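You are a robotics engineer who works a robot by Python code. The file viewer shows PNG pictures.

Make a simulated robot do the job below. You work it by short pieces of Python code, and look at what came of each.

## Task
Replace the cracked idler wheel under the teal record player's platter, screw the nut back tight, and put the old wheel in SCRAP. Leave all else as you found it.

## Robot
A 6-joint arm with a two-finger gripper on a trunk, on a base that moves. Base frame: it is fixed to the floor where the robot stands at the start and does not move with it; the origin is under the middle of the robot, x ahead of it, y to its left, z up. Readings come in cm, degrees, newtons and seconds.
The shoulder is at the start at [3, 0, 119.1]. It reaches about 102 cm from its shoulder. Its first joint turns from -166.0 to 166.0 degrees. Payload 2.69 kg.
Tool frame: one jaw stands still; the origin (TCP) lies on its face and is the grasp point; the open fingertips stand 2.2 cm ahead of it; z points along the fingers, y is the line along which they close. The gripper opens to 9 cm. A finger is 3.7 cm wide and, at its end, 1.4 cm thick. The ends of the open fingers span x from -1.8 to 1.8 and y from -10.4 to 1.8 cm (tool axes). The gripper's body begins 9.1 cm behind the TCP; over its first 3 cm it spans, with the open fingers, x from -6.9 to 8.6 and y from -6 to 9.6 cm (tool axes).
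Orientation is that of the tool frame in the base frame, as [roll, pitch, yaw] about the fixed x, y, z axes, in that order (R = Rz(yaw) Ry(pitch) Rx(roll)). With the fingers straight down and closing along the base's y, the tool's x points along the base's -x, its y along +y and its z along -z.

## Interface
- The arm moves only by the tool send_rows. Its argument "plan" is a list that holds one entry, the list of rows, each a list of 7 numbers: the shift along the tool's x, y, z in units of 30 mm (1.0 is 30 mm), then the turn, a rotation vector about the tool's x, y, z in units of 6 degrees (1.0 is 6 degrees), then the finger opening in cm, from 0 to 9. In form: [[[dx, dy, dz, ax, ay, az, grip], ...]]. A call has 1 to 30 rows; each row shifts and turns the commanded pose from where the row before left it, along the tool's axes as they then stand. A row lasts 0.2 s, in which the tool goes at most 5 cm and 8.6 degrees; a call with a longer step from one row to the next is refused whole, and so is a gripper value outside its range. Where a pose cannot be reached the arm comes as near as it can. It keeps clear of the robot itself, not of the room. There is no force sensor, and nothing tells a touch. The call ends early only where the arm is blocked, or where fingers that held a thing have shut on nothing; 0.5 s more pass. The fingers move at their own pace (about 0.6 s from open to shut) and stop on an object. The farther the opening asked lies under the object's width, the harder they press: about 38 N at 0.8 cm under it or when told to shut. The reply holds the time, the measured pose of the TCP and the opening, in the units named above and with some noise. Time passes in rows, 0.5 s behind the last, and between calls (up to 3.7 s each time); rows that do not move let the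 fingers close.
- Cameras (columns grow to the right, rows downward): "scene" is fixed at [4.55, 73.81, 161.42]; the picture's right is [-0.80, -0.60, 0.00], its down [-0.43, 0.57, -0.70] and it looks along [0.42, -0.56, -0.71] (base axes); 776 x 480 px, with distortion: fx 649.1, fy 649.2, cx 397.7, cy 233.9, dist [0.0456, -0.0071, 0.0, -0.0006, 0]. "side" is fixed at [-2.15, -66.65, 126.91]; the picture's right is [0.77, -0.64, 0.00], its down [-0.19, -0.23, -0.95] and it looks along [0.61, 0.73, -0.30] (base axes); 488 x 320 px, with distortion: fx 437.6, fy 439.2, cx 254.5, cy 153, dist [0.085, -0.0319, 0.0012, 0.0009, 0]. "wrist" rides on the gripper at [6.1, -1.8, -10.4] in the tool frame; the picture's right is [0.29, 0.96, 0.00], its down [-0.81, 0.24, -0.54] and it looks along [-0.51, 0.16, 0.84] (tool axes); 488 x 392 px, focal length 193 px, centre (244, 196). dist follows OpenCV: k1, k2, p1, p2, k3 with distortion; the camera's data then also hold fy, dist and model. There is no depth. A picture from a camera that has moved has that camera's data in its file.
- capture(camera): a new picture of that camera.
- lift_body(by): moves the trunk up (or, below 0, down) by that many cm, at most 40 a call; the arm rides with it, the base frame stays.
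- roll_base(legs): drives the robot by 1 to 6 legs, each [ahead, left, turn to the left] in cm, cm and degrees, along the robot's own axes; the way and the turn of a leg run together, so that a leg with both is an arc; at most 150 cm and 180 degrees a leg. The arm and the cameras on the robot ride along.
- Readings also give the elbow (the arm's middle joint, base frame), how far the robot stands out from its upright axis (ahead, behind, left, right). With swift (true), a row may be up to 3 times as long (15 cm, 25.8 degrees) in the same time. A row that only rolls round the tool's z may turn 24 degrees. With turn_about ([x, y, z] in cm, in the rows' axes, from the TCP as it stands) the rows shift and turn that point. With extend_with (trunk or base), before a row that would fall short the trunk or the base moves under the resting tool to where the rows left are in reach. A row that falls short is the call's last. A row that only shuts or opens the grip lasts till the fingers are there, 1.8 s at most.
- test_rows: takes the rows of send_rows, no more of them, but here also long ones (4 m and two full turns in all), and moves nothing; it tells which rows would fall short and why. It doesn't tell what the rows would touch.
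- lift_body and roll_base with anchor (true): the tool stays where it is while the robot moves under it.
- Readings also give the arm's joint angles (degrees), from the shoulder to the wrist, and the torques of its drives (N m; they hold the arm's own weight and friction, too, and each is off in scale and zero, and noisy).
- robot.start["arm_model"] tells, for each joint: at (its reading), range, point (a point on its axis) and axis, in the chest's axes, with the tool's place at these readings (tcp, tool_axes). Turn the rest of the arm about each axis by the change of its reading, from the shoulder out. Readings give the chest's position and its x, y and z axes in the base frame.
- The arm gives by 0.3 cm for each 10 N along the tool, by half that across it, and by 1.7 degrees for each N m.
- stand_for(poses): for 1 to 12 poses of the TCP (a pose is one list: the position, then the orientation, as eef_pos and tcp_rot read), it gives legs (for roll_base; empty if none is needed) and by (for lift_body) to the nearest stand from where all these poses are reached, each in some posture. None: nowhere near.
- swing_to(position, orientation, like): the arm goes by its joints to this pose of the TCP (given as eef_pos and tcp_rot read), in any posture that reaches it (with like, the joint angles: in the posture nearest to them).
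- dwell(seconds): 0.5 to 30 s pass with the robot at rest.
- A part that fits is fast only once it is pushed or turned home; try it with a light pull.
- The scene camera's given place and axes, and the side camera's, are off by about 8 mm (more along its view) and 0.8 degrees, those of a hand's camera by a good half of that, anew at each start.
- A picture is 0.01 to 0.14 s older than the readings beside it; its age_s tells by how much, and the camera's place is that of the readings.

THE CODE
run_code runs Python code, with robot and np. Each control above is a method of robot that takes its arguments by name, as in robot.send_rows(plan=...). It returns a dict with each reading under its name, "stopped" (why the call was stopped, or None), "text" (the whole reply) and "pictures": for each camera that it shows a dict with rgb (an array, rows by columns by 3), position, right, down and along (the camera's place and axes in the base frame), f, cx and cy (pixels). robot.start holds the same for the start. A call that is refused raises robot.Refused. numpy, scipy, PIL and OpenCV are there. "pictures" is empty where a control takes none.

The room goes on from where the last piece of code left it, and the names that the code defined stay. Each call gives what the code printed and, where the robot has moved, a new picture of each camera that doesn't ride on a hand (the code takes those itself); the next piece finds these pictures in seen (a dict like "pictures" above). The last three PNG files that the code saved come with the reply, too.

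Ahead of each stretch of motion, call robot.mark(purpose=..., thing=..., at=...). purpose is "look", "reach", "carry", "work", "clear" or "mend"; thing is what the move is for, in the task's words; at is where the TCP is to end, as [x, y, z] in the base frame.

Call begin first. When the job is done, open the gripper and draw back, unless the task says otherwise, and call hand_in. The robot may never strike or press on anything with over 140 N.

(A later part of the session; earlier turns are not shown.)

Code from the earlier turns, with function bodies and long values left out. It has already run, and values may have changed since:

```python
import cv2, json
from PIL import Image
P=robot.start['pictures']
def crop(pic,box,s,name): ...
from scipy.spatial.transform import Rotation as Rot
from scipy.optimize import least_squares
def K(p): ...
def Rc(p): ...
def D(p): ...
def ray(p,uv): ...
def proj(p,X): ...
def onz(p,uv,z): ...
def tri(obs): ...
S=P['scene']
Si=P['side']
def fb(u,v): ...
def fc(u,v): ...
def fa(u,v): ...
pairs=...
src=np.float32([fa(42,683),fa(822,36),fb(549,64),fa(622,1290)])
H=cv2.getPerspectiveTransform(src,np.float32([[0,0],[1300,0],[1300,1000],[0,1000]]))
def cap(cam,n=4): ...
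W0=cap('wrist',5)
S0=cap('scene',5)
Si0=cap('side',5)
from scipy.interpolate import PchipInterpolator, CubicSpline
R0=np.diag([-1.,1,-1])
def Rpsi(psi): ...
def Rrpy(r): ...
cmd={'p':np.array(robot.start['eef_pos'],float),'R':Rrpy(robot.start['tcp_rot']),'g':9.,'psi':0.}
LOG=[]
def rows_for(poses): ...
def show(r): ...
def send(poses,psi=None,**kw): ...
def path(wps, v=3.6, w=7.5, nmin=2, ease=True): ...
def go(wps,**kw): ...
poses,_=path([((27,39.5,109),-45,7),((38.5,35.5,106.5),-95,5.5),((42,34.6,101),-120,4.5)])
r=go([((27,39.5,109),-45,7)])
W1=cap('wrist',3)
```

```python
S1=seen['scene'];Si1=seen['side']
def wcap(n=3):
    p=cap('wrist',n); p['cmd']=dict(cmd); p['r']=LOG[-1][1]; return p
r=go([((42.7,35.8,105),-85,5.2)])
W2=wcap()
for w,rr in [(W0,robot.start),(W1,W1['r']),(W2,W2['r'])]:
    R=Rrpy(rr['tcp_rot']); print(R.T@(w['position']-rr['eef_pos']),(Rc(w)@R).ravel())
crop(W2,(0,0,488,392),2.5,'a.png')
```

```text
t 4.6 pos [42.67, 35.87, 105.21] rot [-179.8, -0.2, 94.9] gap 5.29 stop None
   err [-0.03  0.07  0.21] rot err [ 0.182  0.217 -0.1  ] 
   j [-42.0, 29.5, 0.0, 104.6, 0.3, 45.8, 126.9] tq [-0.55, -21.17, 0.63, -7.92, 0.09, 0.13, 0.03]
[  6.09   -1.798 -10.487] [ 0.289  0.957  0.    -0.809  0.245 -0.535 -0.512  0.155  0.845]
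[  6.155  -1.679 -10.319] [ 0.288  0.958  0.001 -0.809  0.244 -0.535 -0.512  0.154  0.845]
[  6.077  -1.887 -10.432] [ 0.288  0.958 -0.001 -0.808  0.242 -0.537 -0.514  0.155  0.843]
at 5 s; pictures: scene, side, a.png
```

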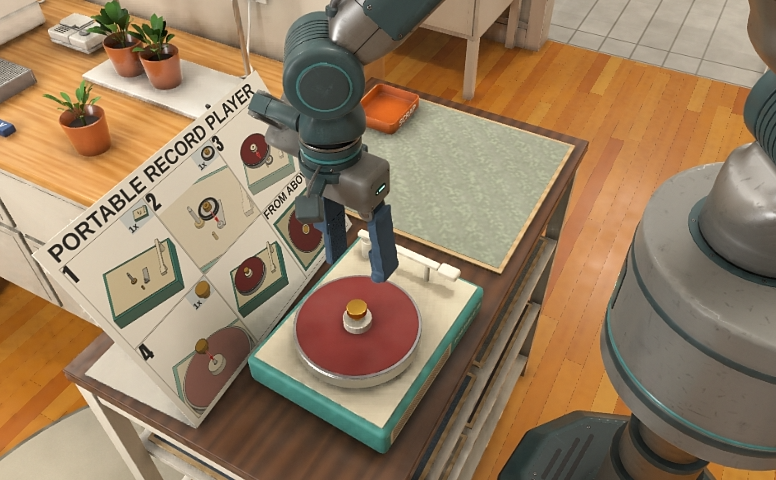

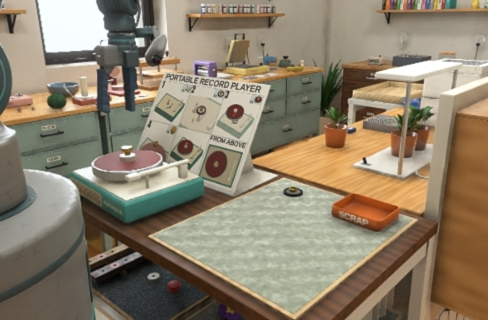

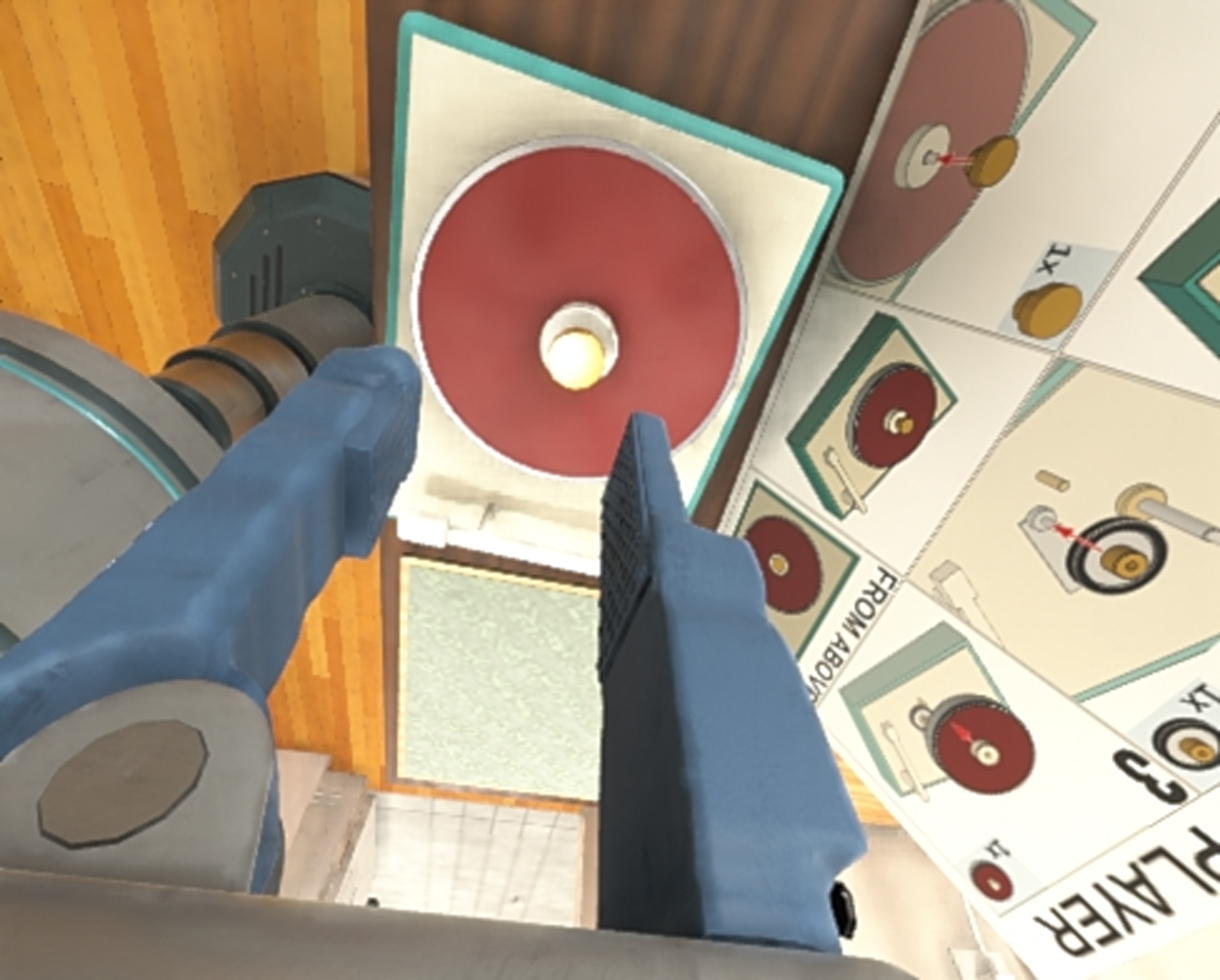

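```python
S2=seen['scene'];Si2=seen['side']
from scipy.ndimage import map_coordinates, gaussian_filter1d
# nominal camera in tool
cam_t=np.array([6.11,-1.79,-10.41])
_r=np.array([.2885,.9575,0]);_r/=np.linalg.norm(_r); _s=.5355
_a=np.array([-_r[1]*_s,_r[0]*_s,np.sqrt(1-_s**2)]); cam_R=np.array([_r,np.cross(_a,_r),_a])
def orth(M):
    u,s,vt=np.linalg.svd(M); return u@vt
def toolpose(w):
    R=orth(Rc(w)).T@cam_R; return np.array(w['position'])-R@cam_t,R
for w in (W0,W1,W2):
    w['cam']='wrist'; p,R=toolpose(w); print(p,Rot.from_matrix(R).as_euler('xyz',degrees=True))
S0['cam']='scene';Si0['cam']='side'
CAL={'wrist':np.zeros(6),'scene':np.zeros(6),'side':np.zeros(6)}
def cor(p,cal=None):
    c=(cal or CAL)[p['cam']]; M=orth(Rc(p)); q=dict(p)
    q['position']=np.array(p['position'])+M.T@c[:3]
    M=Rot.from_rotvec(c[3:6],degrees=True).as_matrix()@M
    q['right'],q['down'],q['along']=M; return q
def proj(p,X):
    X=np.atleast_2d(np.array(X,float)); c=(X-p['position'])@Rc(p).T
    x=c[:,0]/c[:,2];y=c[:,1]/c[:,2]; k1,k2,p1,p2,k3=D(p); r2=x*x+y*y; f=1+k1*r2+k2*r2*r2
    xd=x*f+2*p1*x*y+p2*(r2+2*x*x); yd=y*f+p1*(r2+2*y*y)+2*p2*x*y
    return np.c_[p['f']*xd+p['cx'],p.get('fy',p['f'])*yd+p['cy']]
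def fw(u,v): return ((u+.5)/2.5-.5,(v+.5)/2.5-.5)
pts={'nut':[(S0,fb(570,437)),(Si0,fc(266,148)),(W0,fw(366,770)),(W2,fw(576,362))],
'deckNR':[(S0,fb(1112,347)),(Si0,fc(264,361)),(W1,fw(405,503))],
'deckNL':[(S0,fb(684,980)),(W0,fw(516,639)),(W1,fw(697,317)),(W2,fw(414,33))],
'deckFL':[(S0,fb(108,657)),(W0,fw(502,766)),(W1,fw(810,529)),(W2,fw(832,189))],
'matNL':[(S0,(501,273)),(Si0,fc(354,505)),(W1,fw(358,515)),(W2,fw(400,556))],
'matNR':[(S0,(574.8,145.3)),(W2,fw(397,778))],
'wheel':[(S0,fa(1095,357)),(Si0,fc(931,313)),(W1,fw(541,742))],
'bBL':[(S0,fa(622,1290)),(W0,fw(593,740)),(W1,fw(907,459))],
'bBR':[(S0,fb(549,64)),(Si0,fc(697,342)),(W1,fw(555,655))],
'bTL':[(S0,fa(42,683)),(Si0,(165,71))],'bTR':[(S0,fa(822,36)),(Si0,(271,85))],
'nuticon':[(S0,fa(640,803)),(W0,fw(459,872)),(W1,fw(853,657)),(W2,fw(1048,311)),(Si0,fc(453,79))]}
PR={'wrist':[.35]*3+[.4]*3,'scene':[.7,.7,1.2,.7,.7,.7],'side':[.7,.7,1.2,.7,.7,.7]}
names=list(pts)
def res(x):
    cal={k:x[6*i:6*i+6] for i,k in enumerate(CAL)}; out=[cal[k]/PR[k] for k in cal]
    for i,n in enumerate(names):
        for p,uv in pts[n]: out.append((proj(cor(p,cal),x[18+3*i:21+3*i])[0]-uv)/.6)
    return np.concatenate(out)
x0=np.r_[np.zeros(18),np.concatenate([tri(pts[n])[0] for n in names])]
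s=least_squares(res,x0,loss='soft_l1'); sd=np.sqrt(np.diag(np.linalg.inv(s.jac.T@s.jac)))
for i,k in enumerate(CAL): CAL[k]=s.x[6*i:6*i+6].copy(); print(k,CAL[k],sd[6*i:6*i+6])
PT={n:s.x[18+3*i:21+3*i] for i,n in enumerate(names)}
for i,n in enumerate(names): print(n,PT[n],sd[18+3*i:21+3*i])
print(np.round(s.fun[18:]*.6,1))
```

```text
[  4.846  44.555 103.695] [-179.882   -0.013 -179.943]
[ 27.233  39.638 109.183] [-179.948   -0.239  135.086]
[ 42.586  35.808 105.246] [-179.875   -0.093   94.85 ]
wrist [-0.451 -0.214 -0.19  -0.047 -0.     0.016] [0.251 0.256 0.343 0.201 0.258 0.257]
scene [-0.83  -0.146  0.841  0.217 -0.54  -0.167] [0.561 0.478 0.589 0.291 0.345 0.283]
side [-0.144  0.11   0.008  0.748  0.043 -0.182] [0.596 0.613 0.765 0.353 0.313 0.352]
nut [40.746 35.058 94.192] [0.193 0.174 0.445]
deckNR [32.273 18.073 87.94 ] [0.155 0.184 0.458]
deckNL [29.9   43.894 88.028] [0.173 0.205 0.457]
deckFL [49.927 45.765 87.626] [0.282 0.259 0.515]
matNL [32.675  9.384 82.794] [0.152 0.2   0.48 ]
matNR [ 37.718 -27.005  83.308] [0.312 0.829 0.702]
wheel [70.733  5.813 84.228] [0.43  0.338 0.597]
bBL [50.907 55.891 82.472] [0.339 0.337 0.574]
bBR [58.902 14.874 82.441] [0.326 0.26  0.563]
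bTL [ 65.76   58.688 108.395] [0.495 0.37  0.516]
bTR [ 73.763  17.692 108.229] [0.446 0.346 0.495]
nuticon [59.376 44.614 93.492] [0.358 0.276 0.506]
[ 0.   0.   0.2 -0.  -0.4 -0.   0.  -0.3  0.4  0.3 -0.   0.   0.3  0.8
 -0.1 -0.1  0.5 -0.2 -0.3  0.5 -0.1 -0.1 -0.1  0.2 -1.4  0.2  0.2 -0.4
 -0.   0.1 -0.1 -0.2 -0.1 -0.1 -0.7 -0.4  0.5 -0.2 -0.1 -0.4 -0.3 -0.9
  0.4  0.7  0.3 -0.2  0.4  0.7 -0.1 -0.4  0.  -0.2  0.1 -0.9 -0.1  0.1
 -0.2  0.3 -0.1  0.8 -0.  -0.  -0.   0.  -0.  -0.1 -0.1  0.1  0.   0.1
  0.4 -0.2  0.3  0.4 -0.1  0.2 -0.  -0.1]
at 5 s; pictures: none, as the robot has not moved
```

```python
def tcp_at(c,psi,ry,z,rx=0.):
    # TCP such that the axis c lies at tool (rx,-ry)
    p=np.array([c[0],c[1],z])-Rpsi(psi)@np.array([rx,-ry,0]); return p
r=go([(tcp_at(PT['nut'],-124,1.8,98.3),-124,4.2)])
W3=wcap(); W3['cam']='wrist'
crop(W3,(0,0,488,392),2.5,'a.png')
S3=cap('scene',3);S3['cam']='scene';Si3=cap('side',3);Si3['cam']='side'
crop(S3,(290,220,430,350),8,'b.png');crop(Si3,(85,90,175,180),12,'c.png')
```

```text
t 6.5 pos [41.98, 34.31, 98.51] rot [-179.8, -0.3, 56.1] gap 4.14 stop None
   err [-0.259  0.258  0.21 ] rot err [ 0.361 -0.002  0.101] 
   j [-41.0, 34.2, 0.0, 109.5, 0.4, 35.8, 164.6] tq [-0.15, -22.67, 0.65, -7.37, 0.09, 0.17, -0.07]
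at 7 s; pictures: scene, side, a.png, b.png, c.png
```

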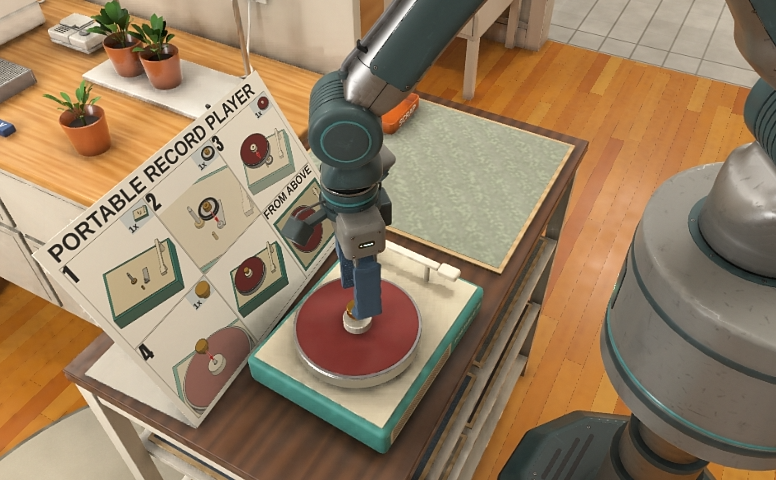

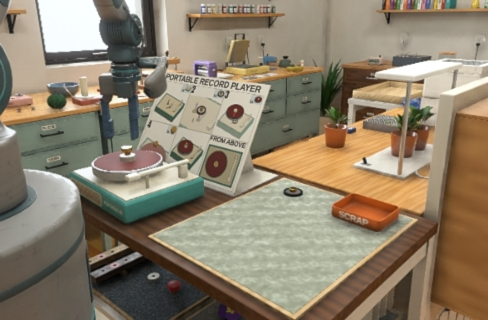

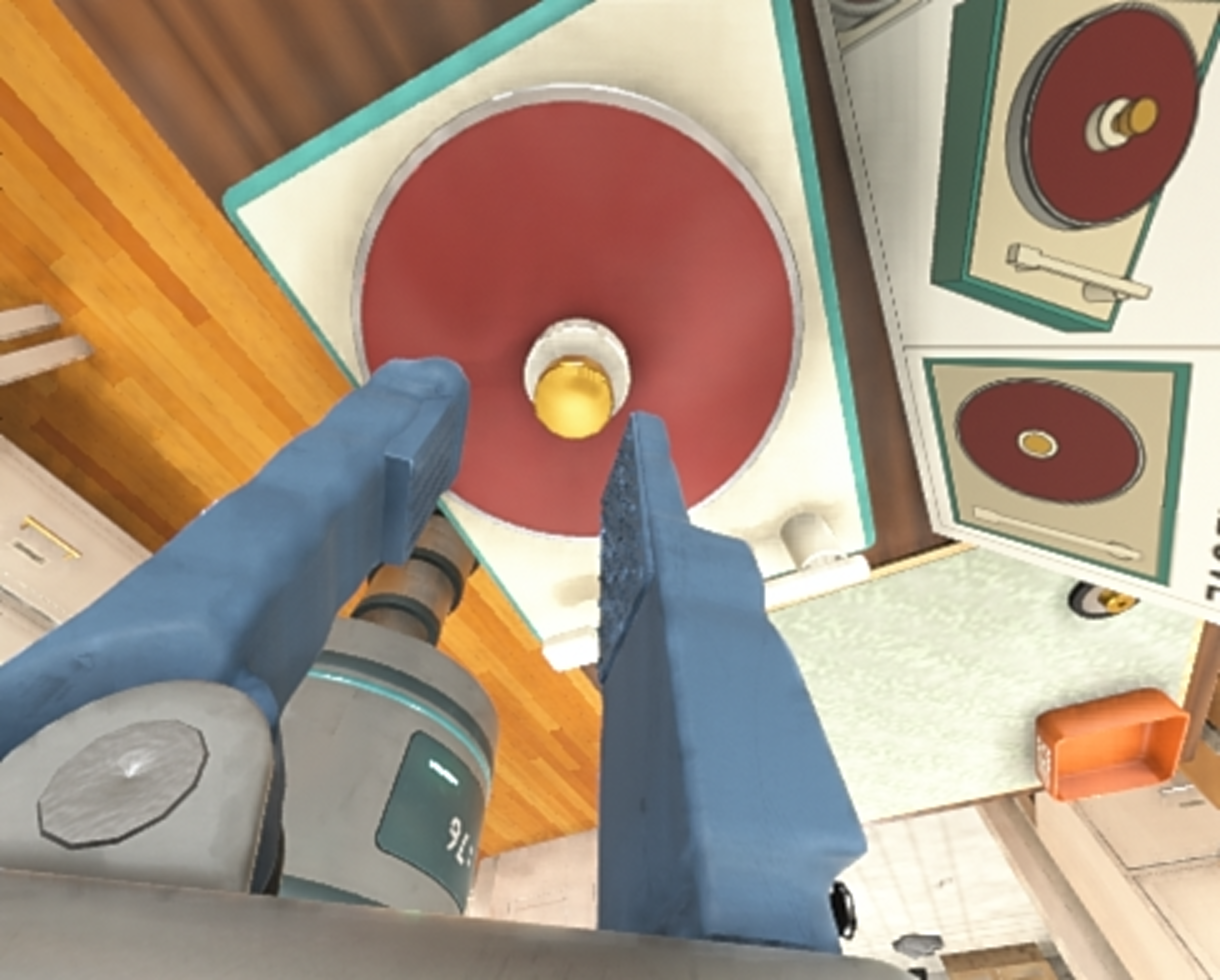

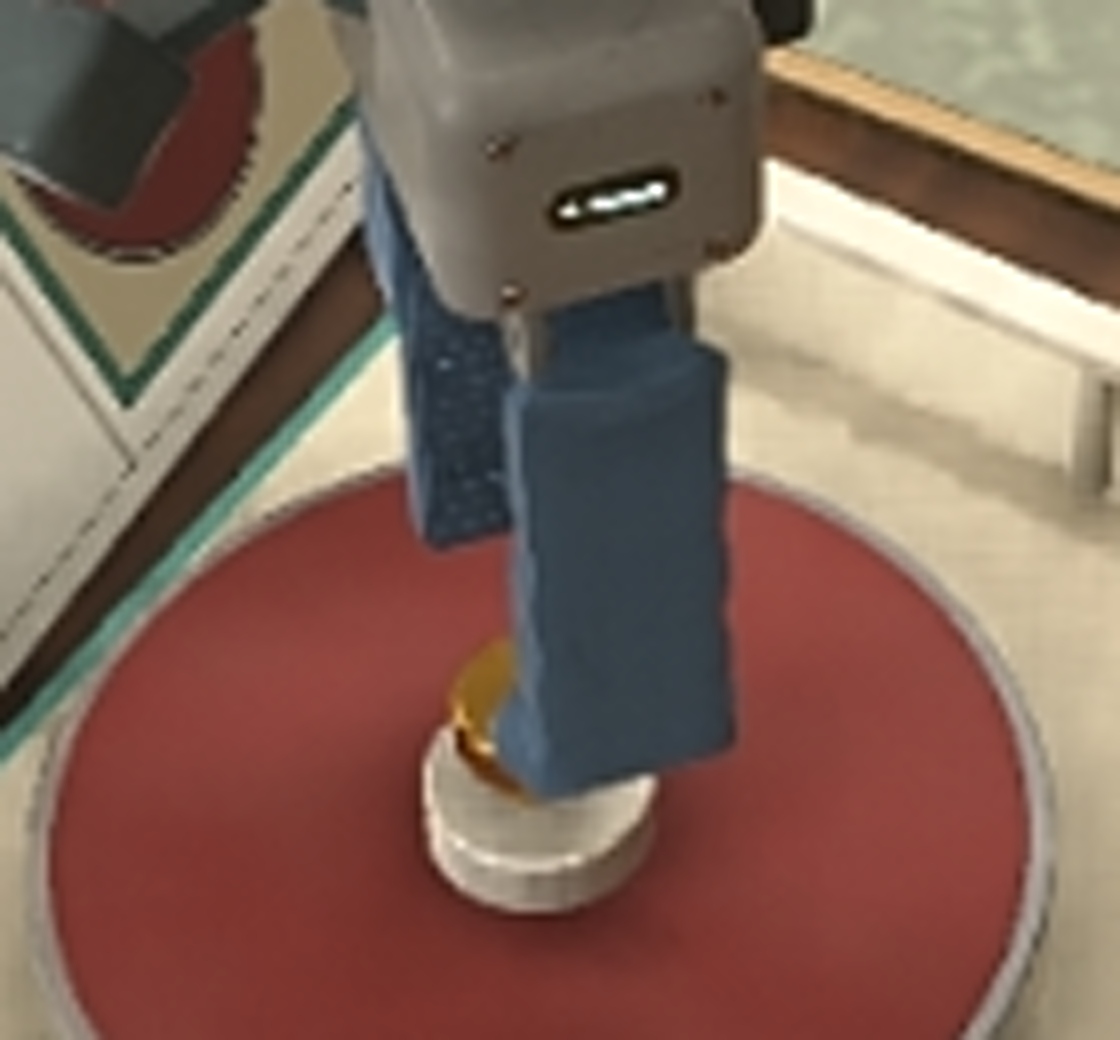

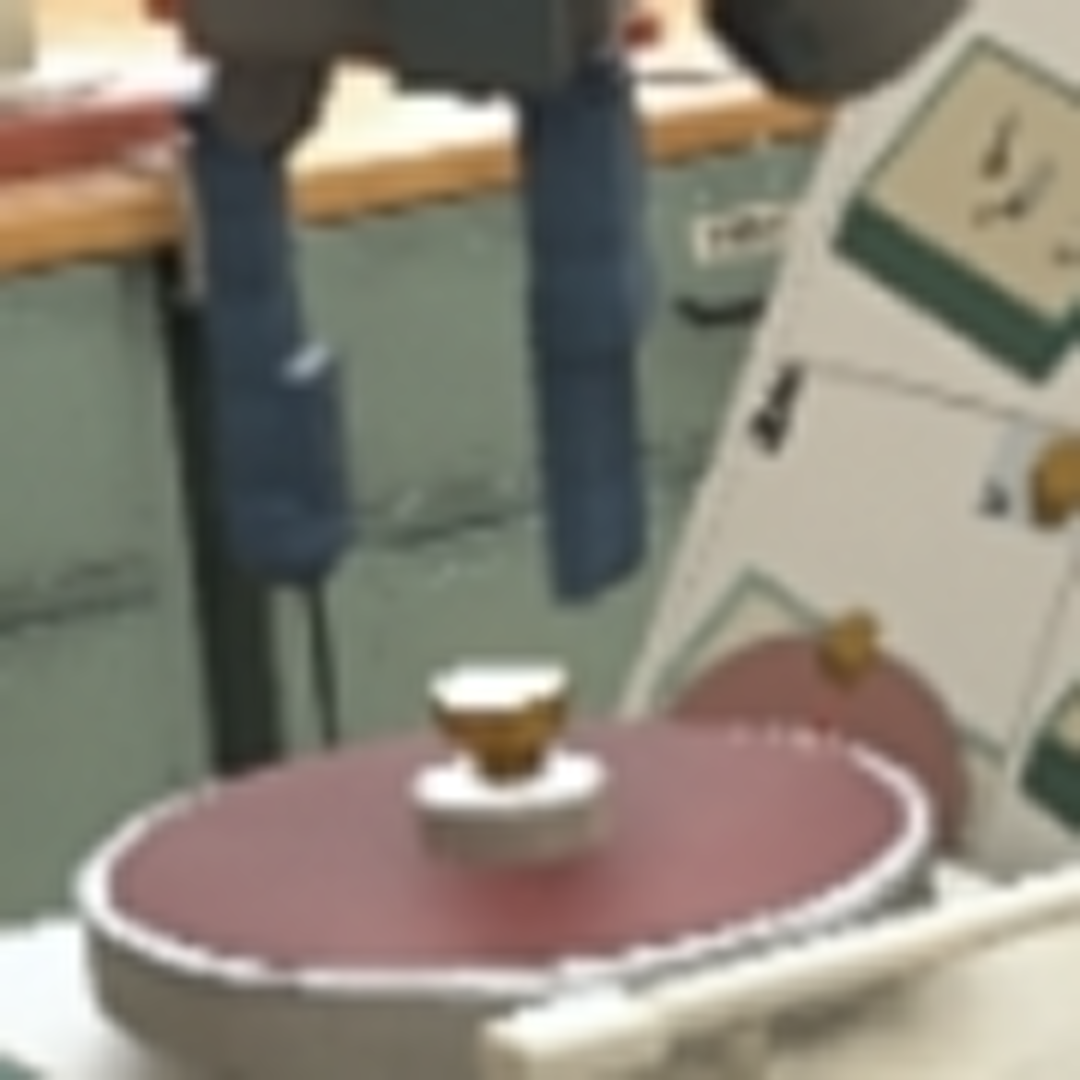

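```python
print(toolpose(W3)[0]-cmd['p'],Rot.from_matrix(toolpose(W3)[1]@cmd['R'].T).as_rotvec(degrees=True))
def img(p): return p['f32'] if 'f32' in p else p['rgb'].astype(np.float32)
def samp(I,uv):
    uv=np.asarray(uv); 
    if I.ndim==2: return map_coordinates(I,[uv[...,1],uv[...,0]],order=1,mode='nearest')
    return np.stack([map_coordinates(I[...,c],[uv[...,1],uv[...,0]],order=1,mode='nearest') for c in range(3)],-1)
def handmask(p):
    if 'mask' in p: return p['mask']
    I=img(p); m=np.zeros(I.shape[:2],np.uint8)
    if p['cam']=='wrist':
        m=((I[...,2]>I[...,0]+8)&(I[...,2]>I[...,1]+4)).astype(np.uint8)
        m=cv2.morphologyEx(m,cv2.MORPH_OPEN,np.ones((5,5)))
        for poly in ([(0,740),(130,675),(260,675),(285,760),(280,890),(600,925),(598,490),(632,410),(665,415),(692,520),(752,540),(770,615),(868,845),(860,945),(920,975),(920,980),(0,980)],):
            cv2.fillPoly(m,[np.int32(np.array(poly)/2.5)],1)
        m=cv2.dilate(m,np.ones((5,5)))
    p['mask']=m; return m
def edges(p,X,Xo,feat,half=3.,minc=15,check=None):
    # X: points on the edge, Xo: points slightly outside; feat high inside
    q=cor(p); uv=proj(q,X); uo=proj(q,Xo); t=np.gradient(uv,axis=0); n=np.c_[t[:,1],-t[:,0]]; n/=np.linalg.norm(n,axis=1)[:,None]
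    n*=np.sign(np.sum(n*(uo-uv),1))[:,None]
    I=img(p); m=handmask(p); ss=np.arange(-half-2,half+2.01,.25); out=[]
    dep=(X-q['position'])@q['along']
    for a,b,dd in zip(uv,n,dep):
        L=a+ss[:,None]*b
        if dd<1 or L.min()<1 or L[:,0].max()>I.shape[1]-2 or L[:,1].max()>I.shape[0]-2 or samp(m.astype(np.float32),L[6:-6]).max()>0: continue
        C=samp(I,L); f=feat(C); g=-np.gradient(gaussian_filter1d(f,2)); k=8+np.argmax(g[8:-8])
        hi,lo=f[k-7:k-4].mean(),f[k+5:k+8].mean()
        if hi-lo<minc or k==8 or k==len(ss)-9: continue
        if check and not check(C[k-7],C[k+7]): continue
        dk=.5*(g[k-1]-g[k+1])/(g[k-1]-2*g[k]+g[k+1])
        out.append(a+(ss[k]+dk*.25)*b)
    return np.array(out).reshape(-1,2)
def circ(c,r,n=120,a0=0,a1=360):
    a=np.radians(np.linspace(a0,a1,n,endpoint=False)); return np.c_[c[0]+r*np.cos(a),c[1]+r*np.sin(a),np.full(n,c[2])]
def rays(p,uv):
    n=cv2.undistortPoints(np.array(uv,float).reshape(-1,1,2),K(p),D(p))[:,0]
    return np.c_[n,np.ones(len(n))]@Rc(p)
def onzs(p,uv,z):
    d=rays(p,uv); return p['position']+d*((z-p['position'][2])/d[:,2])[:,None]
def cres(q,uv,c,r):
    X=onzs(q,uv,c[2]); d=X[:,:2]-c[:2]; u=d/np.linalg.norm(d,axis=1)[:,None]
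    Y=np.c_[c[:2]+r*u,X[:,2]]; a=proj(q,Y); t=proj(q,Y+.01*np.c_[-u[:,1],u[:,0],0*u[:,0]])-a; t/=np.linalg.norm(t,axis=1)[:,None]
    return (uv-a)[:,0]*t[:,1]-(uv-a)[:,1]*t[:,0]
def lres(q,uv,A,B):
    X=onzs(q,uv,A[2]); u=(B-A)/np.linalg.norm(B-A); Y=A+np.outer((X-A)@u,u); a=proj(q,Y); t=proj(q,Y+.01*u)-a; t/=np.linalg.norm(t,axis=1)[:,None]
    return (uv-a)[:,0]*t[:,1]-(uv-a)[:,1]*t[:,0]
def rect(d):
    c,s=np.cos(np.radians(d[3])),np.sin(np.radians(d[3]))
    return np.array([[d[0]+c*a*d[4]/2-s*b*d[5]/2,d[1]+s*a*d[4]/2+c*b*d[5]/2,d[2]] for a,b in [(-1,-1),(1,-1),(1,1),(-1,1)]])
def overlay(p,curves,box,s,name,dots=None):
    x0,y0,x1,y1=box; c=cv2.resize(p['rgb'][y0:y1,x0:x1],None,fx=s,fy=s,interpolation=cv2.INTER_CUBIC); q=cor(p)
    for X in curves:
        for u,v in (proj(q,X)-[x0,y0]+.5)*s-.5:
            if abs(u)<5000 and abs(v)<5000: cv2.circle(c,(int(round(u)),int(round(v))),1,(0,255,0),-1)
    if dots is not None:
        for u,v in (np.array(dots)-[x0,y0]+.5)*s-.5: cv2.circle(c,(int(round(u)),int(round(v))),2,(0,0,255),-1)
    if name: Image.fromarray(c).save(name)
    return c
pts['nut'].append((W3,fw(573,402))); pts['deckNL'].append((W3,fw(235,208)))
x0=np.r_[np.concatenate(list(CAL.values())),np.concatenate([PT[n] for n in names])]
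s=least_squares(res,x0,loss='soft_l1')
for i,k in enumerate(CAL): CAL[k]=s.x[6*i:6*i+6].copy(); print(k,CAL[k])
PT={n:s.x[18+3*i:21+3*i] for i,n in enumerate(names)}; print(PT)
man=[(W3,[fw(570,101),fw(793,310),fw(362,300),fw(570,535)]),(W2,[fw(570,146),fw(738,320),fw(420,300),fw(580,476)]),(S0,[fb(300,520),fb(848,510),fb(570,743),fb(580,299)])]
s=least_squares(lambda x:np.concatenate([cres(cor(p),np.array(uv),x[:3],x[3]) for p,uv in man]),[40.7,35,91,8]); print(s.x,s.fun)
plat=s.x.copy(); deck=np.array([*(PT['deckNR']+PT['deckFL'])/2,5.3,20.1,26])
overlay(W3,[circ(plat,plat[3]),rect(deck)],(0,0,488,392),2.5,'a.png');
```

```text
[-0.244  0.121  0.2  ] [0.218 0.078 0.012]
wrist [-0.043 -0.385 -0.246 -0.074  0.041  0.052]
scene [-1.123 -0.1    0.084  0.284 -0.509 -0.16 ]
side [-0.083  0.213 -0.598  0.79  -0.105 -0.181]
{'nut': array([41.03 , 35.313, 93.877]), 'deckNR': array([32.447, 18.199, 87.581]), 'deckNL': array([30.052, 44.285, 87.646]), 'deckFL': array([50.346, 46.154, 87.17 ]), 'matNL': array([32.845,  9.425, 82.397]), 'matNR': array([ 37.955, -27.318,  82.892]), 'wheel': array([71.323,  5.824, 83.798]), 'bBL': array([51.299, 56.422, 82.005]), 'bBR': array([59.367, 14.972, 81.999]), 'bTL': array([ 66.403,  59.21 , 108.183]), 'bTR': array([ 74.391,  17.804, 108.065]), 'nuticon': array([59.907, 44.984, 93.136])}
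[41.03  35.36  90.541  8.145] [-0.2   -0.429 -0.152  0.025 -0.035  0.822  0.418  0.122  0.099 -0.311
  0.153  0.009]
at 7 s; pictures: a.png
```

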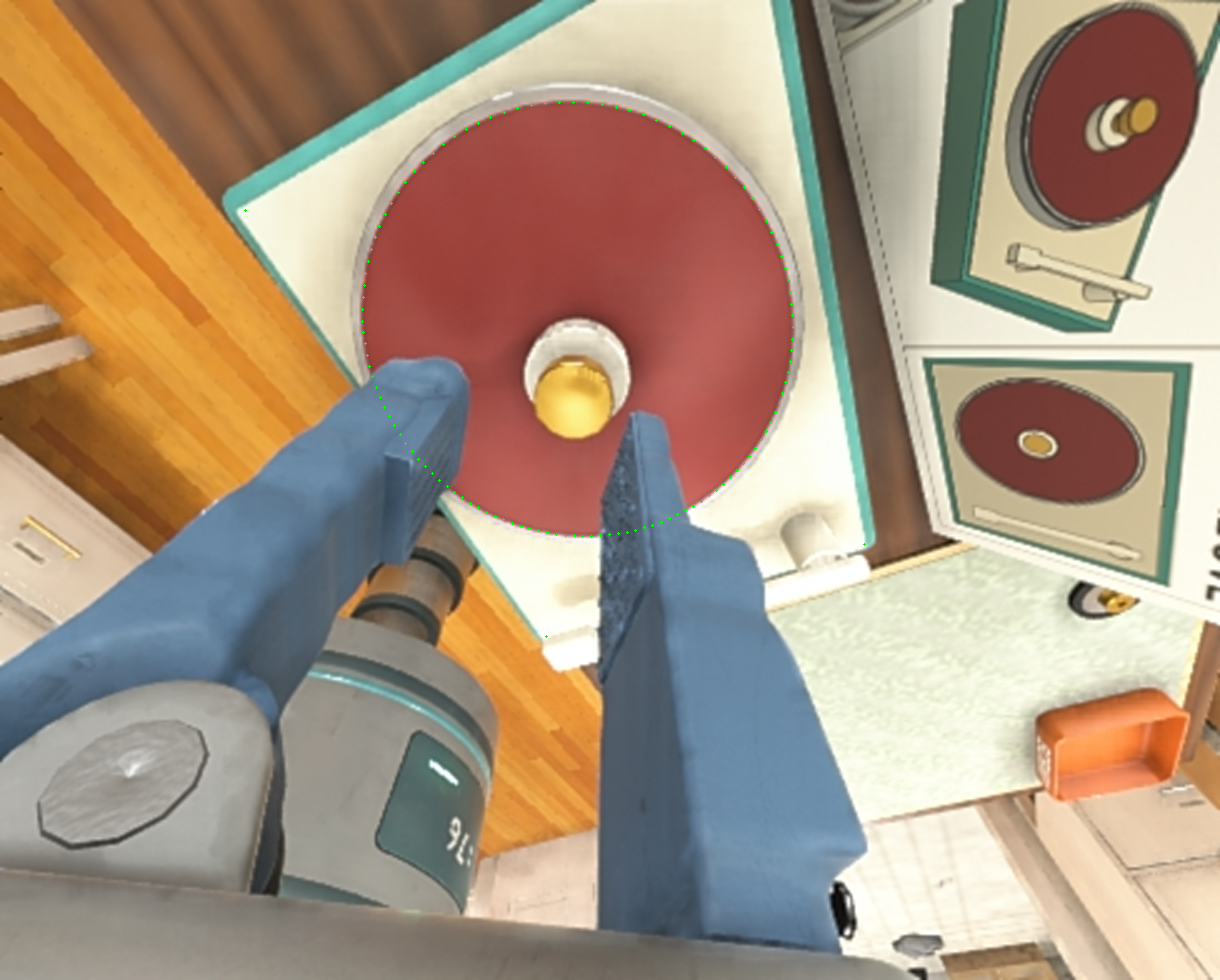

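```python
deck=np.array([41.4,32.2,87.5,5.3,20.4,26.2])
fRed=lambda C:-C[:,1]
cRed=lambda a,b:a[0]>a[1]+25 and b[0]-b[1]<a[0]-a[1]-15
fDeck=lambda C:C[:,0]
cDeck=lambda a,b:a[0]>150 and a[0]>a[2] and b[1]>b[0]+15
def get_obs(views):
    E=[]
    for p in views:
        e=edges(p,circ(plat,plat[3]),circ(plat,plat[3]+.1),fRed,2.,30,cRed)
        if len(e): E.append((p,'plat',e))
        Q=rect(deck)
        for i in range(4):
            t=np.linspace(.03,.97,30)[:,None]; X=Q[i]*(1-t)+Q[(i+1)%4]*t
            e=edges(p,X,X+.01*(X-deck[:3]),fDeck,2.5,40,cDeck)
            if len(e)>2: E.append((p,i,e))
    return E
def plane_tracks(views,O,U,V,su,sv,step,res_,half,minq=.85,extra=None):
    # rectified patches, matched to the sharpest view
    T=[]; g=np.arange(-half-8,half+8+1)*res_; GU,GV=np.meshgrid(g,g); qs=[cor(p) for p in views]; Gs=[img(p).mean(2) for p in views]; Ms=[handmask(p).astype(np.float32) for p in views]
    for a in np.arange(*su,step):
        for b in np.arange(*sv,step):
            X=O+(a+GU)[...,None]*U+(b+GV)[...,None]*V; c=O+a*U+b*V; cand=[]
            for p,q,G,M in zip(views,qs,Gs,Ms):
                if (c-q['position'])@q['along']<3: continue
                j=proj(q,[c,c+U*res_,c+V*res_])
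                if j.min()<3 or j[:,0].max()>G.shape[1]-3 or j[:,1].max()>G.shape[0]-3: continue
                uv=proj(q,X.reshape(-1,3)).reshape(*GU.shape,2); ui=uv[6:-6,6:-6]
                if ui.min()<1 or ui[...,0].max()>G.shape[1]-2 or ui[...,1].max()>G.shape[0]-2 or samp(M,ui).max()>0: continue
                sv_=np.linalg.svd(j[1:]-j[0])[1]
                if sv_[1]<.2: continue
                cand.append((sv_[1],p,q,samp(G,uv).astype(np.float32)))
            if len(cand)<2: continue
            cand.sort(key=lambda t:-t[0])
            F=[cv2.GaussianBlur(t[3],(0,0),1.6)-cv2.GaussianBlur(t[3],(0,0),6) for t in cand]
            best=[]
            for ir in range(min(2,len(cand)-1)):
                ref=F[ir][8:-8,8:-8]; gx,gy=np.gradient(ref); ev=np.linalg.eigvalsh([[np.mean(gx*gx),np.mean(gx*gy)],[np.mean(gx*gy),np.mean(gy*gy)]])
                if ev[0]<.015 or ev[0]<.1*ev[1]: continue
                tr=[(cand[ir][1],proj(cand[ir][2],c)[0])]
                for k,t in enumerate(cand):
                    if k==ir: continue
                    C=cv2.matchTemplate(F[k],ref,cv2.TM_CCOEFF_NORMED); y,x=np.unravel_index(C.argmax(),C.shape)
                    if C.max()<minq or min(x,y)==0 or max(x,y)==16: continue
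                    gr=np.array([C[y,x+1]-C[y,x-1],C[y+1,x]-C[y-1,x]])/2; hxy=(C[y+1,x+1]+C[y-1,x-1]-C[y+1,x-1]-C[y-1,x+1])/4
                    d=-np.linalg.solve([[C[y,x+1]-2*C[y,x]+C[y,x-1],hxy],[hxy,C[y+1,x]-2*C[y,x]+C[y-1,x]]],gr)
                    if np.abs(d).max()>1.2: continue
                    tr.append((t[1],proj(t[2],c+U*(x-8+d[0])*res_+V*(y-8+d[1])*res_)[0]))
                if len(tr)>len(best): best=tr
            if len(best)>1: T.append(best)
    return T
views=[W0,W1,W2,W3,S0,Si0]
for p,n in zip(views,'W0 W1 W2 W3 S0 Si0'.split()): p['n']=n
E=get_obs(views); print([(p['n'],k,len(e)) for p,k,e in E])
bO=PT['bBL'].copy(); bU=PT['bBR']-bO; bU/=np.linalg.norm(bU); bV=PT['bTL']-bO; bV-=bU*(bV@bU); bV/=np.linalg.norm(bV); bN=np.cross(bU,bV)
TB=plane_tracks(views,bO,bU,bV,(2.5,40),(2.5,29),2.5,.1,20)
TF=plane_tracks(views[:5],np.zeros(3),np.array([1.,0,0]),np.array([0,1.,0]),(-110,90),(-120,170),9,.4,22,.8)
from collections import Counter
print(len(TB),Counter(p['n'] for t in TB for p,_ in t),len(TF),Counter(p['n'] for t in TF for p,_ in t))
```

```text
[('W0', 'plat', 95), ('W0', 2, 15), ('W0', 3, 27), ('W1', 'plat', 70), ('W1', 2, 19), ('W1', 3, 30), ('W2', 'plat', 104), ('W2', 1, 21), ('W2', 2, 30), ('W2', 3, 16), ('W3', 'plat', 91), ('W3', 1, 22), ('W3', 2, 21), ('W3', 3, 13), ('S0', 'plat', 120), ('S0', 1, 27), ('S0', 2, 30), ('S0', 3, 30), ('Si0', 'plat', 80), ('Si0', 0, 30), ('Si0', 3, 21)]
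133 Counter({'S0': 133, 'Si0': 113, 'W2': 77, 'W1': 48, 'W0': 34, 'W3': 16}) 22 Counter({'W1': 21, 'W0': 20, 'S0': 3})
at 7 s; pictures: none, as the robot has not moved
```

```python
def pack(T):
    d={}
    for i,t in enumerate(T):
        for p,uv in t: d.setdefault(p['n'],[[],[]]); d[p['n']][0].append(i); d[p['n']][1].append(uv)
    return len(T),{k:(np.array(a),np.array(b)) for k,(a,b) in d.items()}
def plane_res(PK,qs,O,N):
    n,d=PK; A=np.zeros((n,3,3));b=np.zeros((n,3))
    for k,(ix,uv) in d.items():
        q=qs[k]; dd=rays(q,uv); X=q['position']+dd*(((O-q['position'])@N)/(dd@N))[:,None]; L=np.linalg.norm(X-q['position'],axis=1); u=(X-q['position'])/L[:,None]
        M=(np.eye(3)-u[:,:,None]*u[:,None,:])*((q['f']/L)**2)[:,None,None]; A[ix]+=M; b[ix]+=M@q['position']
    A+=1e5*np.outer(N,N); b+=1e5*N*(N@O); X=np.linalg.solve(A,b[...,None])[...,0]
    return np.concatenate([(proj(qs[k],X[ix])-uv).ravel() for k,(ix,uv) in d.items()])
def jit(q,j):
    q=dict(q); q['position']=q['position']+j[:3]; M=Rc(q)@Rot.from_rotvec(j[3:],degrees=True).as_matrix().T; q['right'],q['down'],q['along']=M; return q
def BA(views,E,TB,TF,sp=.01,sr=.01,store=True):
    global plat,deck,bO,bN,bU,bV
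    PB,PF=pack(TB),pack(TF); wv=[p['n'] for p in views if p['cam']=='wrist']
    def f(x,parts=False):
        cal={k:x[6*i:6*i+6] for i,k in enumerate(CAL)}; out=[np.concatenate([cal[k]/PR[k] for k in cal])]
        pl=x[18:22];dk=x[22:28];bd=x[28:31]; J=x[32:].reshape(-1,6); out.append(np.r_[(J/([sp]*3+[sr]*3)).ravel(),x[31]/.2])
        qs={p['n']:cor(p,cal) for p in views}
        for k,j in zip(wv,J): qs[k]=jit(qs[k],j)
        Q=rect(dk); o=[]
        for p,k,e in E: o.append((cres(qs[p['n']],e,pl[:3],pl[3]) if k=='plat' else lres(qs[p['n']],e,Q[k],Q[(k+1)%4])))
        rob=lambda r,s:np.sign(r)*np.sqrt(2*np.log1p((r/s)**2/2))
        out.append(rob(np.concatenate(o),.25)*.6); N=bN+bd[1]*bU*.01+bd[2]*bV*.01; N=N/np.linalg.norm(N)
        out.append(rob(plane_res(PB,qs,bO+bd[0]*bN,N),.15)); out.append(rob(plane_res(PF,qs,np.array([0,0,x[31]]),np.array([0,0,1.])),.15))
        return out if parts else np.concatenate(out)
    x0=np.r_[np.concatenate(list(CAL.values())),plat,deck,np.zeros(4+6*len(wv))]
    s=least_squares(f,x0,max_nfev=40); sd=np.sqrt(np.diag(np.linalg.inv(s.jac.T@s.jac))); x=s.x
    print('cost',s.cost,[round(float(np.sqrt(np.mean(o**2))),2) for o in f(x,True)])
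    for i,k in enumerate(CAL): print(k,x[6*i:6*i+6],sd[6*i:6*i+6])
    print('cam in tool',cam_t+cam_R.T@x[:3]); print('plat',x[18:22],sd[18:22],'deck',x[22:28],'board,floor',x[28:32]); print(x[32:].reshape(-1,6))
    if store:
        for i,k in enumerate(CAL): CAL[k]=x[6*i:6*i+6].copy()
        plat=x[18:22].copy();deck=x[22:28].copy(); bO=bO+x[28]*bN; N=bN+x[29]*bU*.01+x[30]*bV*.01; bN=N/np.linalg.norm(N); bU=bU-bN*(bU@bN); bU/=np.linalg.norm(bU); bV=np.cross(bN,bU)
    return x
BA(views,E,TB,TF)
E=get_obs(views);TB=plane_tracks(views,bO,bU,bV,(2.5,40),(2.5,29),2.5,.1,20)
TF=plane_tracks(views[:5],np.zeros(3),np.array([1.,0,0]),np.array([0,1.,0]),(-110,90),(-120,170),9,.4,22,.8)
BA(views,E,TB,TF,.05,.1,False); BA(views,E,TB,TF);
```

```text
cost 399.64755789211137 [0.6, 1.57, 0.52, 0.48, 1.83]
wrist [-0.177 -0.461 -0.098  0.013 -0.233 -0.085] [0.026 0.119 0.193 0.016 0.041 0.05 ]
scene [-0.872  0.576  0.668 -0.104 -0.359 -0.149] [0.094 0.166 0.191 0.033 0.063 0.048]
side [0.042 0.379 0.131 0.584 0.083 0.267] [0.17  0.228 0.152 0.05  0.083 0.046]
cam in tool [  6.482  -2.086 -10.246]
plat [41.001 35.328 90.495  8.139] [0.02  0.022 0.222 0.009] deck [41.315 32.161 87.544  5.523 20.142 26.109] board,floor [ 0.346 -0.07  -0.965  0.166]
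[[-0.007  0.008 -0.011  0.006  0.015  0.003]
 [ 0.017 -0.02   0.026 -0.019 -0.033  0.001]
 [-0.019  0.018 -0.028  0.017  0.024  0.003]
 [ 0.009 -0.006  0.013 -0.002 -0.007 -0.007]]
cost 291.91141480464626 [0.59, 0.83, 0.48, 0.39, 1.65]
wrist [-0.158 -0.385 -0.221 -0.028 -0.289  0.045] [0.075 0.145 0.238 0.063 0.106 0.146]
scene [-0.876  0.423  0.541 -0.063 -0.303 -0.025] [0.171 0.2   0.302 0.052 0.127 0.124]
side [0.44  0.38  0.26  0.512 0.289 0.272] [0.298 0.273 0.298 0.061 0.164 0.078]
cam in tool [  6.489  -2.07  -10.39 ]
plat [41.034 35.382 90.625  8.143] [0.068 0.07  0.26  0.022] deck [41.355 32.181 87.683  5.66  20.15  26.203] board,floor [0.087 0.322 0.014 0.075]
[[-0.006  0.05   0.017  0.026  0.011 -0.09 ]
 [-0.036 -0.096 -0.042 -0.041 -0.203  0.121]
 [ 0.031  0.041 -0.003  0.042  0.102  0.013]
 [ 0.006  0.003  0.027  0.113 -0.041 -0.033]]
cost 354.3213673317202 [0.55, 1.58, 0.51, 0.43, 1.74]
wrist [-0.175 -0.354 -0.255  0.004 -0.223 -0.08 ] [0.026 0.119 0.193 0.016 0.041 0.05 ]
scene [-0.812  0.497  0.58  -0.131 -0.323 -0.165] [0.092 0.167 0.191 0.032 0.062 0.048]
side [0.041 0.207 0.12  0.58  0.092 0.266] [0.169 0.228 0.151 0.049 0.082 0.045]
cam in tool [  6.477  -2.083 -10.435]
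plat [40.998 35.326 90.686  8.137] [0.02  0.022 0.222 0.009] deck [41.309 32.165 87.737  5.533 20.14  26.097] board,floor [ 0.11   0.017 -0.001  0.083]
[[-0.006  0.008 -0.01   0.006  0.013  0.003]
 [ 0.017 -0.02   0.027 -0.017 -0.032  0.002]
 [-0.02   0.019 -0.03   0.017  0.026  0.002]
 [ 0.009 -0.007  0.013 -0.002 -0.008 -0.007]]
at 7 s; pictures: none, as the robot has not moved
```

```python
TF0=TF[:1]
BA(views,E,TB,TF0,.05,.1,False); BA(views,E,TB,TF0);
def seg(A,B,n=12): return np.linspace(A,B,n)
def finger(w,zt=2.2):
    p,R=toolpose(w); L=np.r_[seg([1.85,0,-2],[1.85,0,zt]),seg([-1.85,0,-2],[-1.85,0,zt]),seg([1.85,0,zt],[-1.85,0,zt]),seg([1.85,0,zt],[1.85,1,zt],5),seg([-1.85,1,zt],[1.85,1,zt])]
    return p+L@R.T
overlay(W3,[finger(W3)],(200,130,320,290),7,'a.png')
for a in (S1,S2): a['cam']='scene'
for a in (Si1,Si2): a['cam']='side'
def around(p,X,h): 
    u,v=proj(cor(p),X)[0]; return (int(u-h),int(v-h),int(u+h),int(v+h))
Image.fromarray(np.vstack([np.hstack([overlay(s,[finger(w)],around(s,toolpose(w)[0]-[0,0,1.5],25),10,None) for s,w in [(S1,W1),(S2,W2),(S3,W3)]]),np.hstack([overlay(s,[finger(w)],around(s,toolpose(w)[0]-[0,0,1.5],25),10,None) for s,w in [(Si1,W1),(Si2,W2),(Si3,W3)]])])).save('b.png')
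```

```text
cost 182.61335715300945 [0.57, 0.64, 0.48, 0.39, 2.0]
wrist [-0.133 -0.379 -0.237 -0.034 -0.244  0.011] [0.086 0.167 0.247 0.065 0.108 0.148]
scene [-0.934  0.378  0.489 -0.04  -0.347 -0.06 ] [0.182 0.216 0.315 0.055 0.131 0.125]
side [0.308 0.372 0.158 0.522 0.209 0.249] [0.302 0.296 0.343 0.062 0.165 0.08 ]
cam in tool [  6.499  -2.046 -10.407]
plat [41.042 35.378 90.624  8.148] [0.079 0.073 0.298 0.028] deck [41.358 32.181 87.679  5.6   20.163 26.208] board,floor [-0.061  0.194  0.031  0.067]
[[-0.005  0.031  0.001  0.04   0.003 -0.051]
 [-0.027 -0.065 -0.012 -0.059 -0.176  0.083]
 [ 0.025  0.03  -0.008  0.045  0.087  0.012]
 [ 0.002  0.001  0.02   0.111 -0.041 -0.035]]
cost 237.21108259446996 [0.54, 1.61, 0.5, 0.43, 2.32]
wrist [-0.173 -0.308 -0.291 -0.016 -0.199 -0.075] [0.027 0.157 0.246 0.021 0.042 0.05 ]
scene [-0.848  0.399  0.565 -0.094 -0.351 -0.156] [0.096 0.211 0.221 0.035 0.065 0.049]
side [-0.026  0.122  0.122  0.604  0.065  0.237] [0.17  0.287 0.155 0.05  0.083 0.048]
cam in tool [  6.459  -2.076 -10.491]
plat [40.99  35.318 90.749  8.133] [0.021 0.022 0.291 0.009] deck [41.299 32.158 87.802  5.52  20.129 26.085] board,floor [ 0.035 -0.038  0.057  0.052]
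[[-0.005  0.007 -0.011  0.003  0.012  0.004]
 [ 0.017 -0.018  0.031 -0.014 -0.033 -0.001]
 [-0.021  0.019 -0.033  0.017  0.026  0.004]
 [ 0.009 -0.009  0.012 -0.003 -0.008 -0.007]]
at 7 s; pictures: a.png, b.png
```

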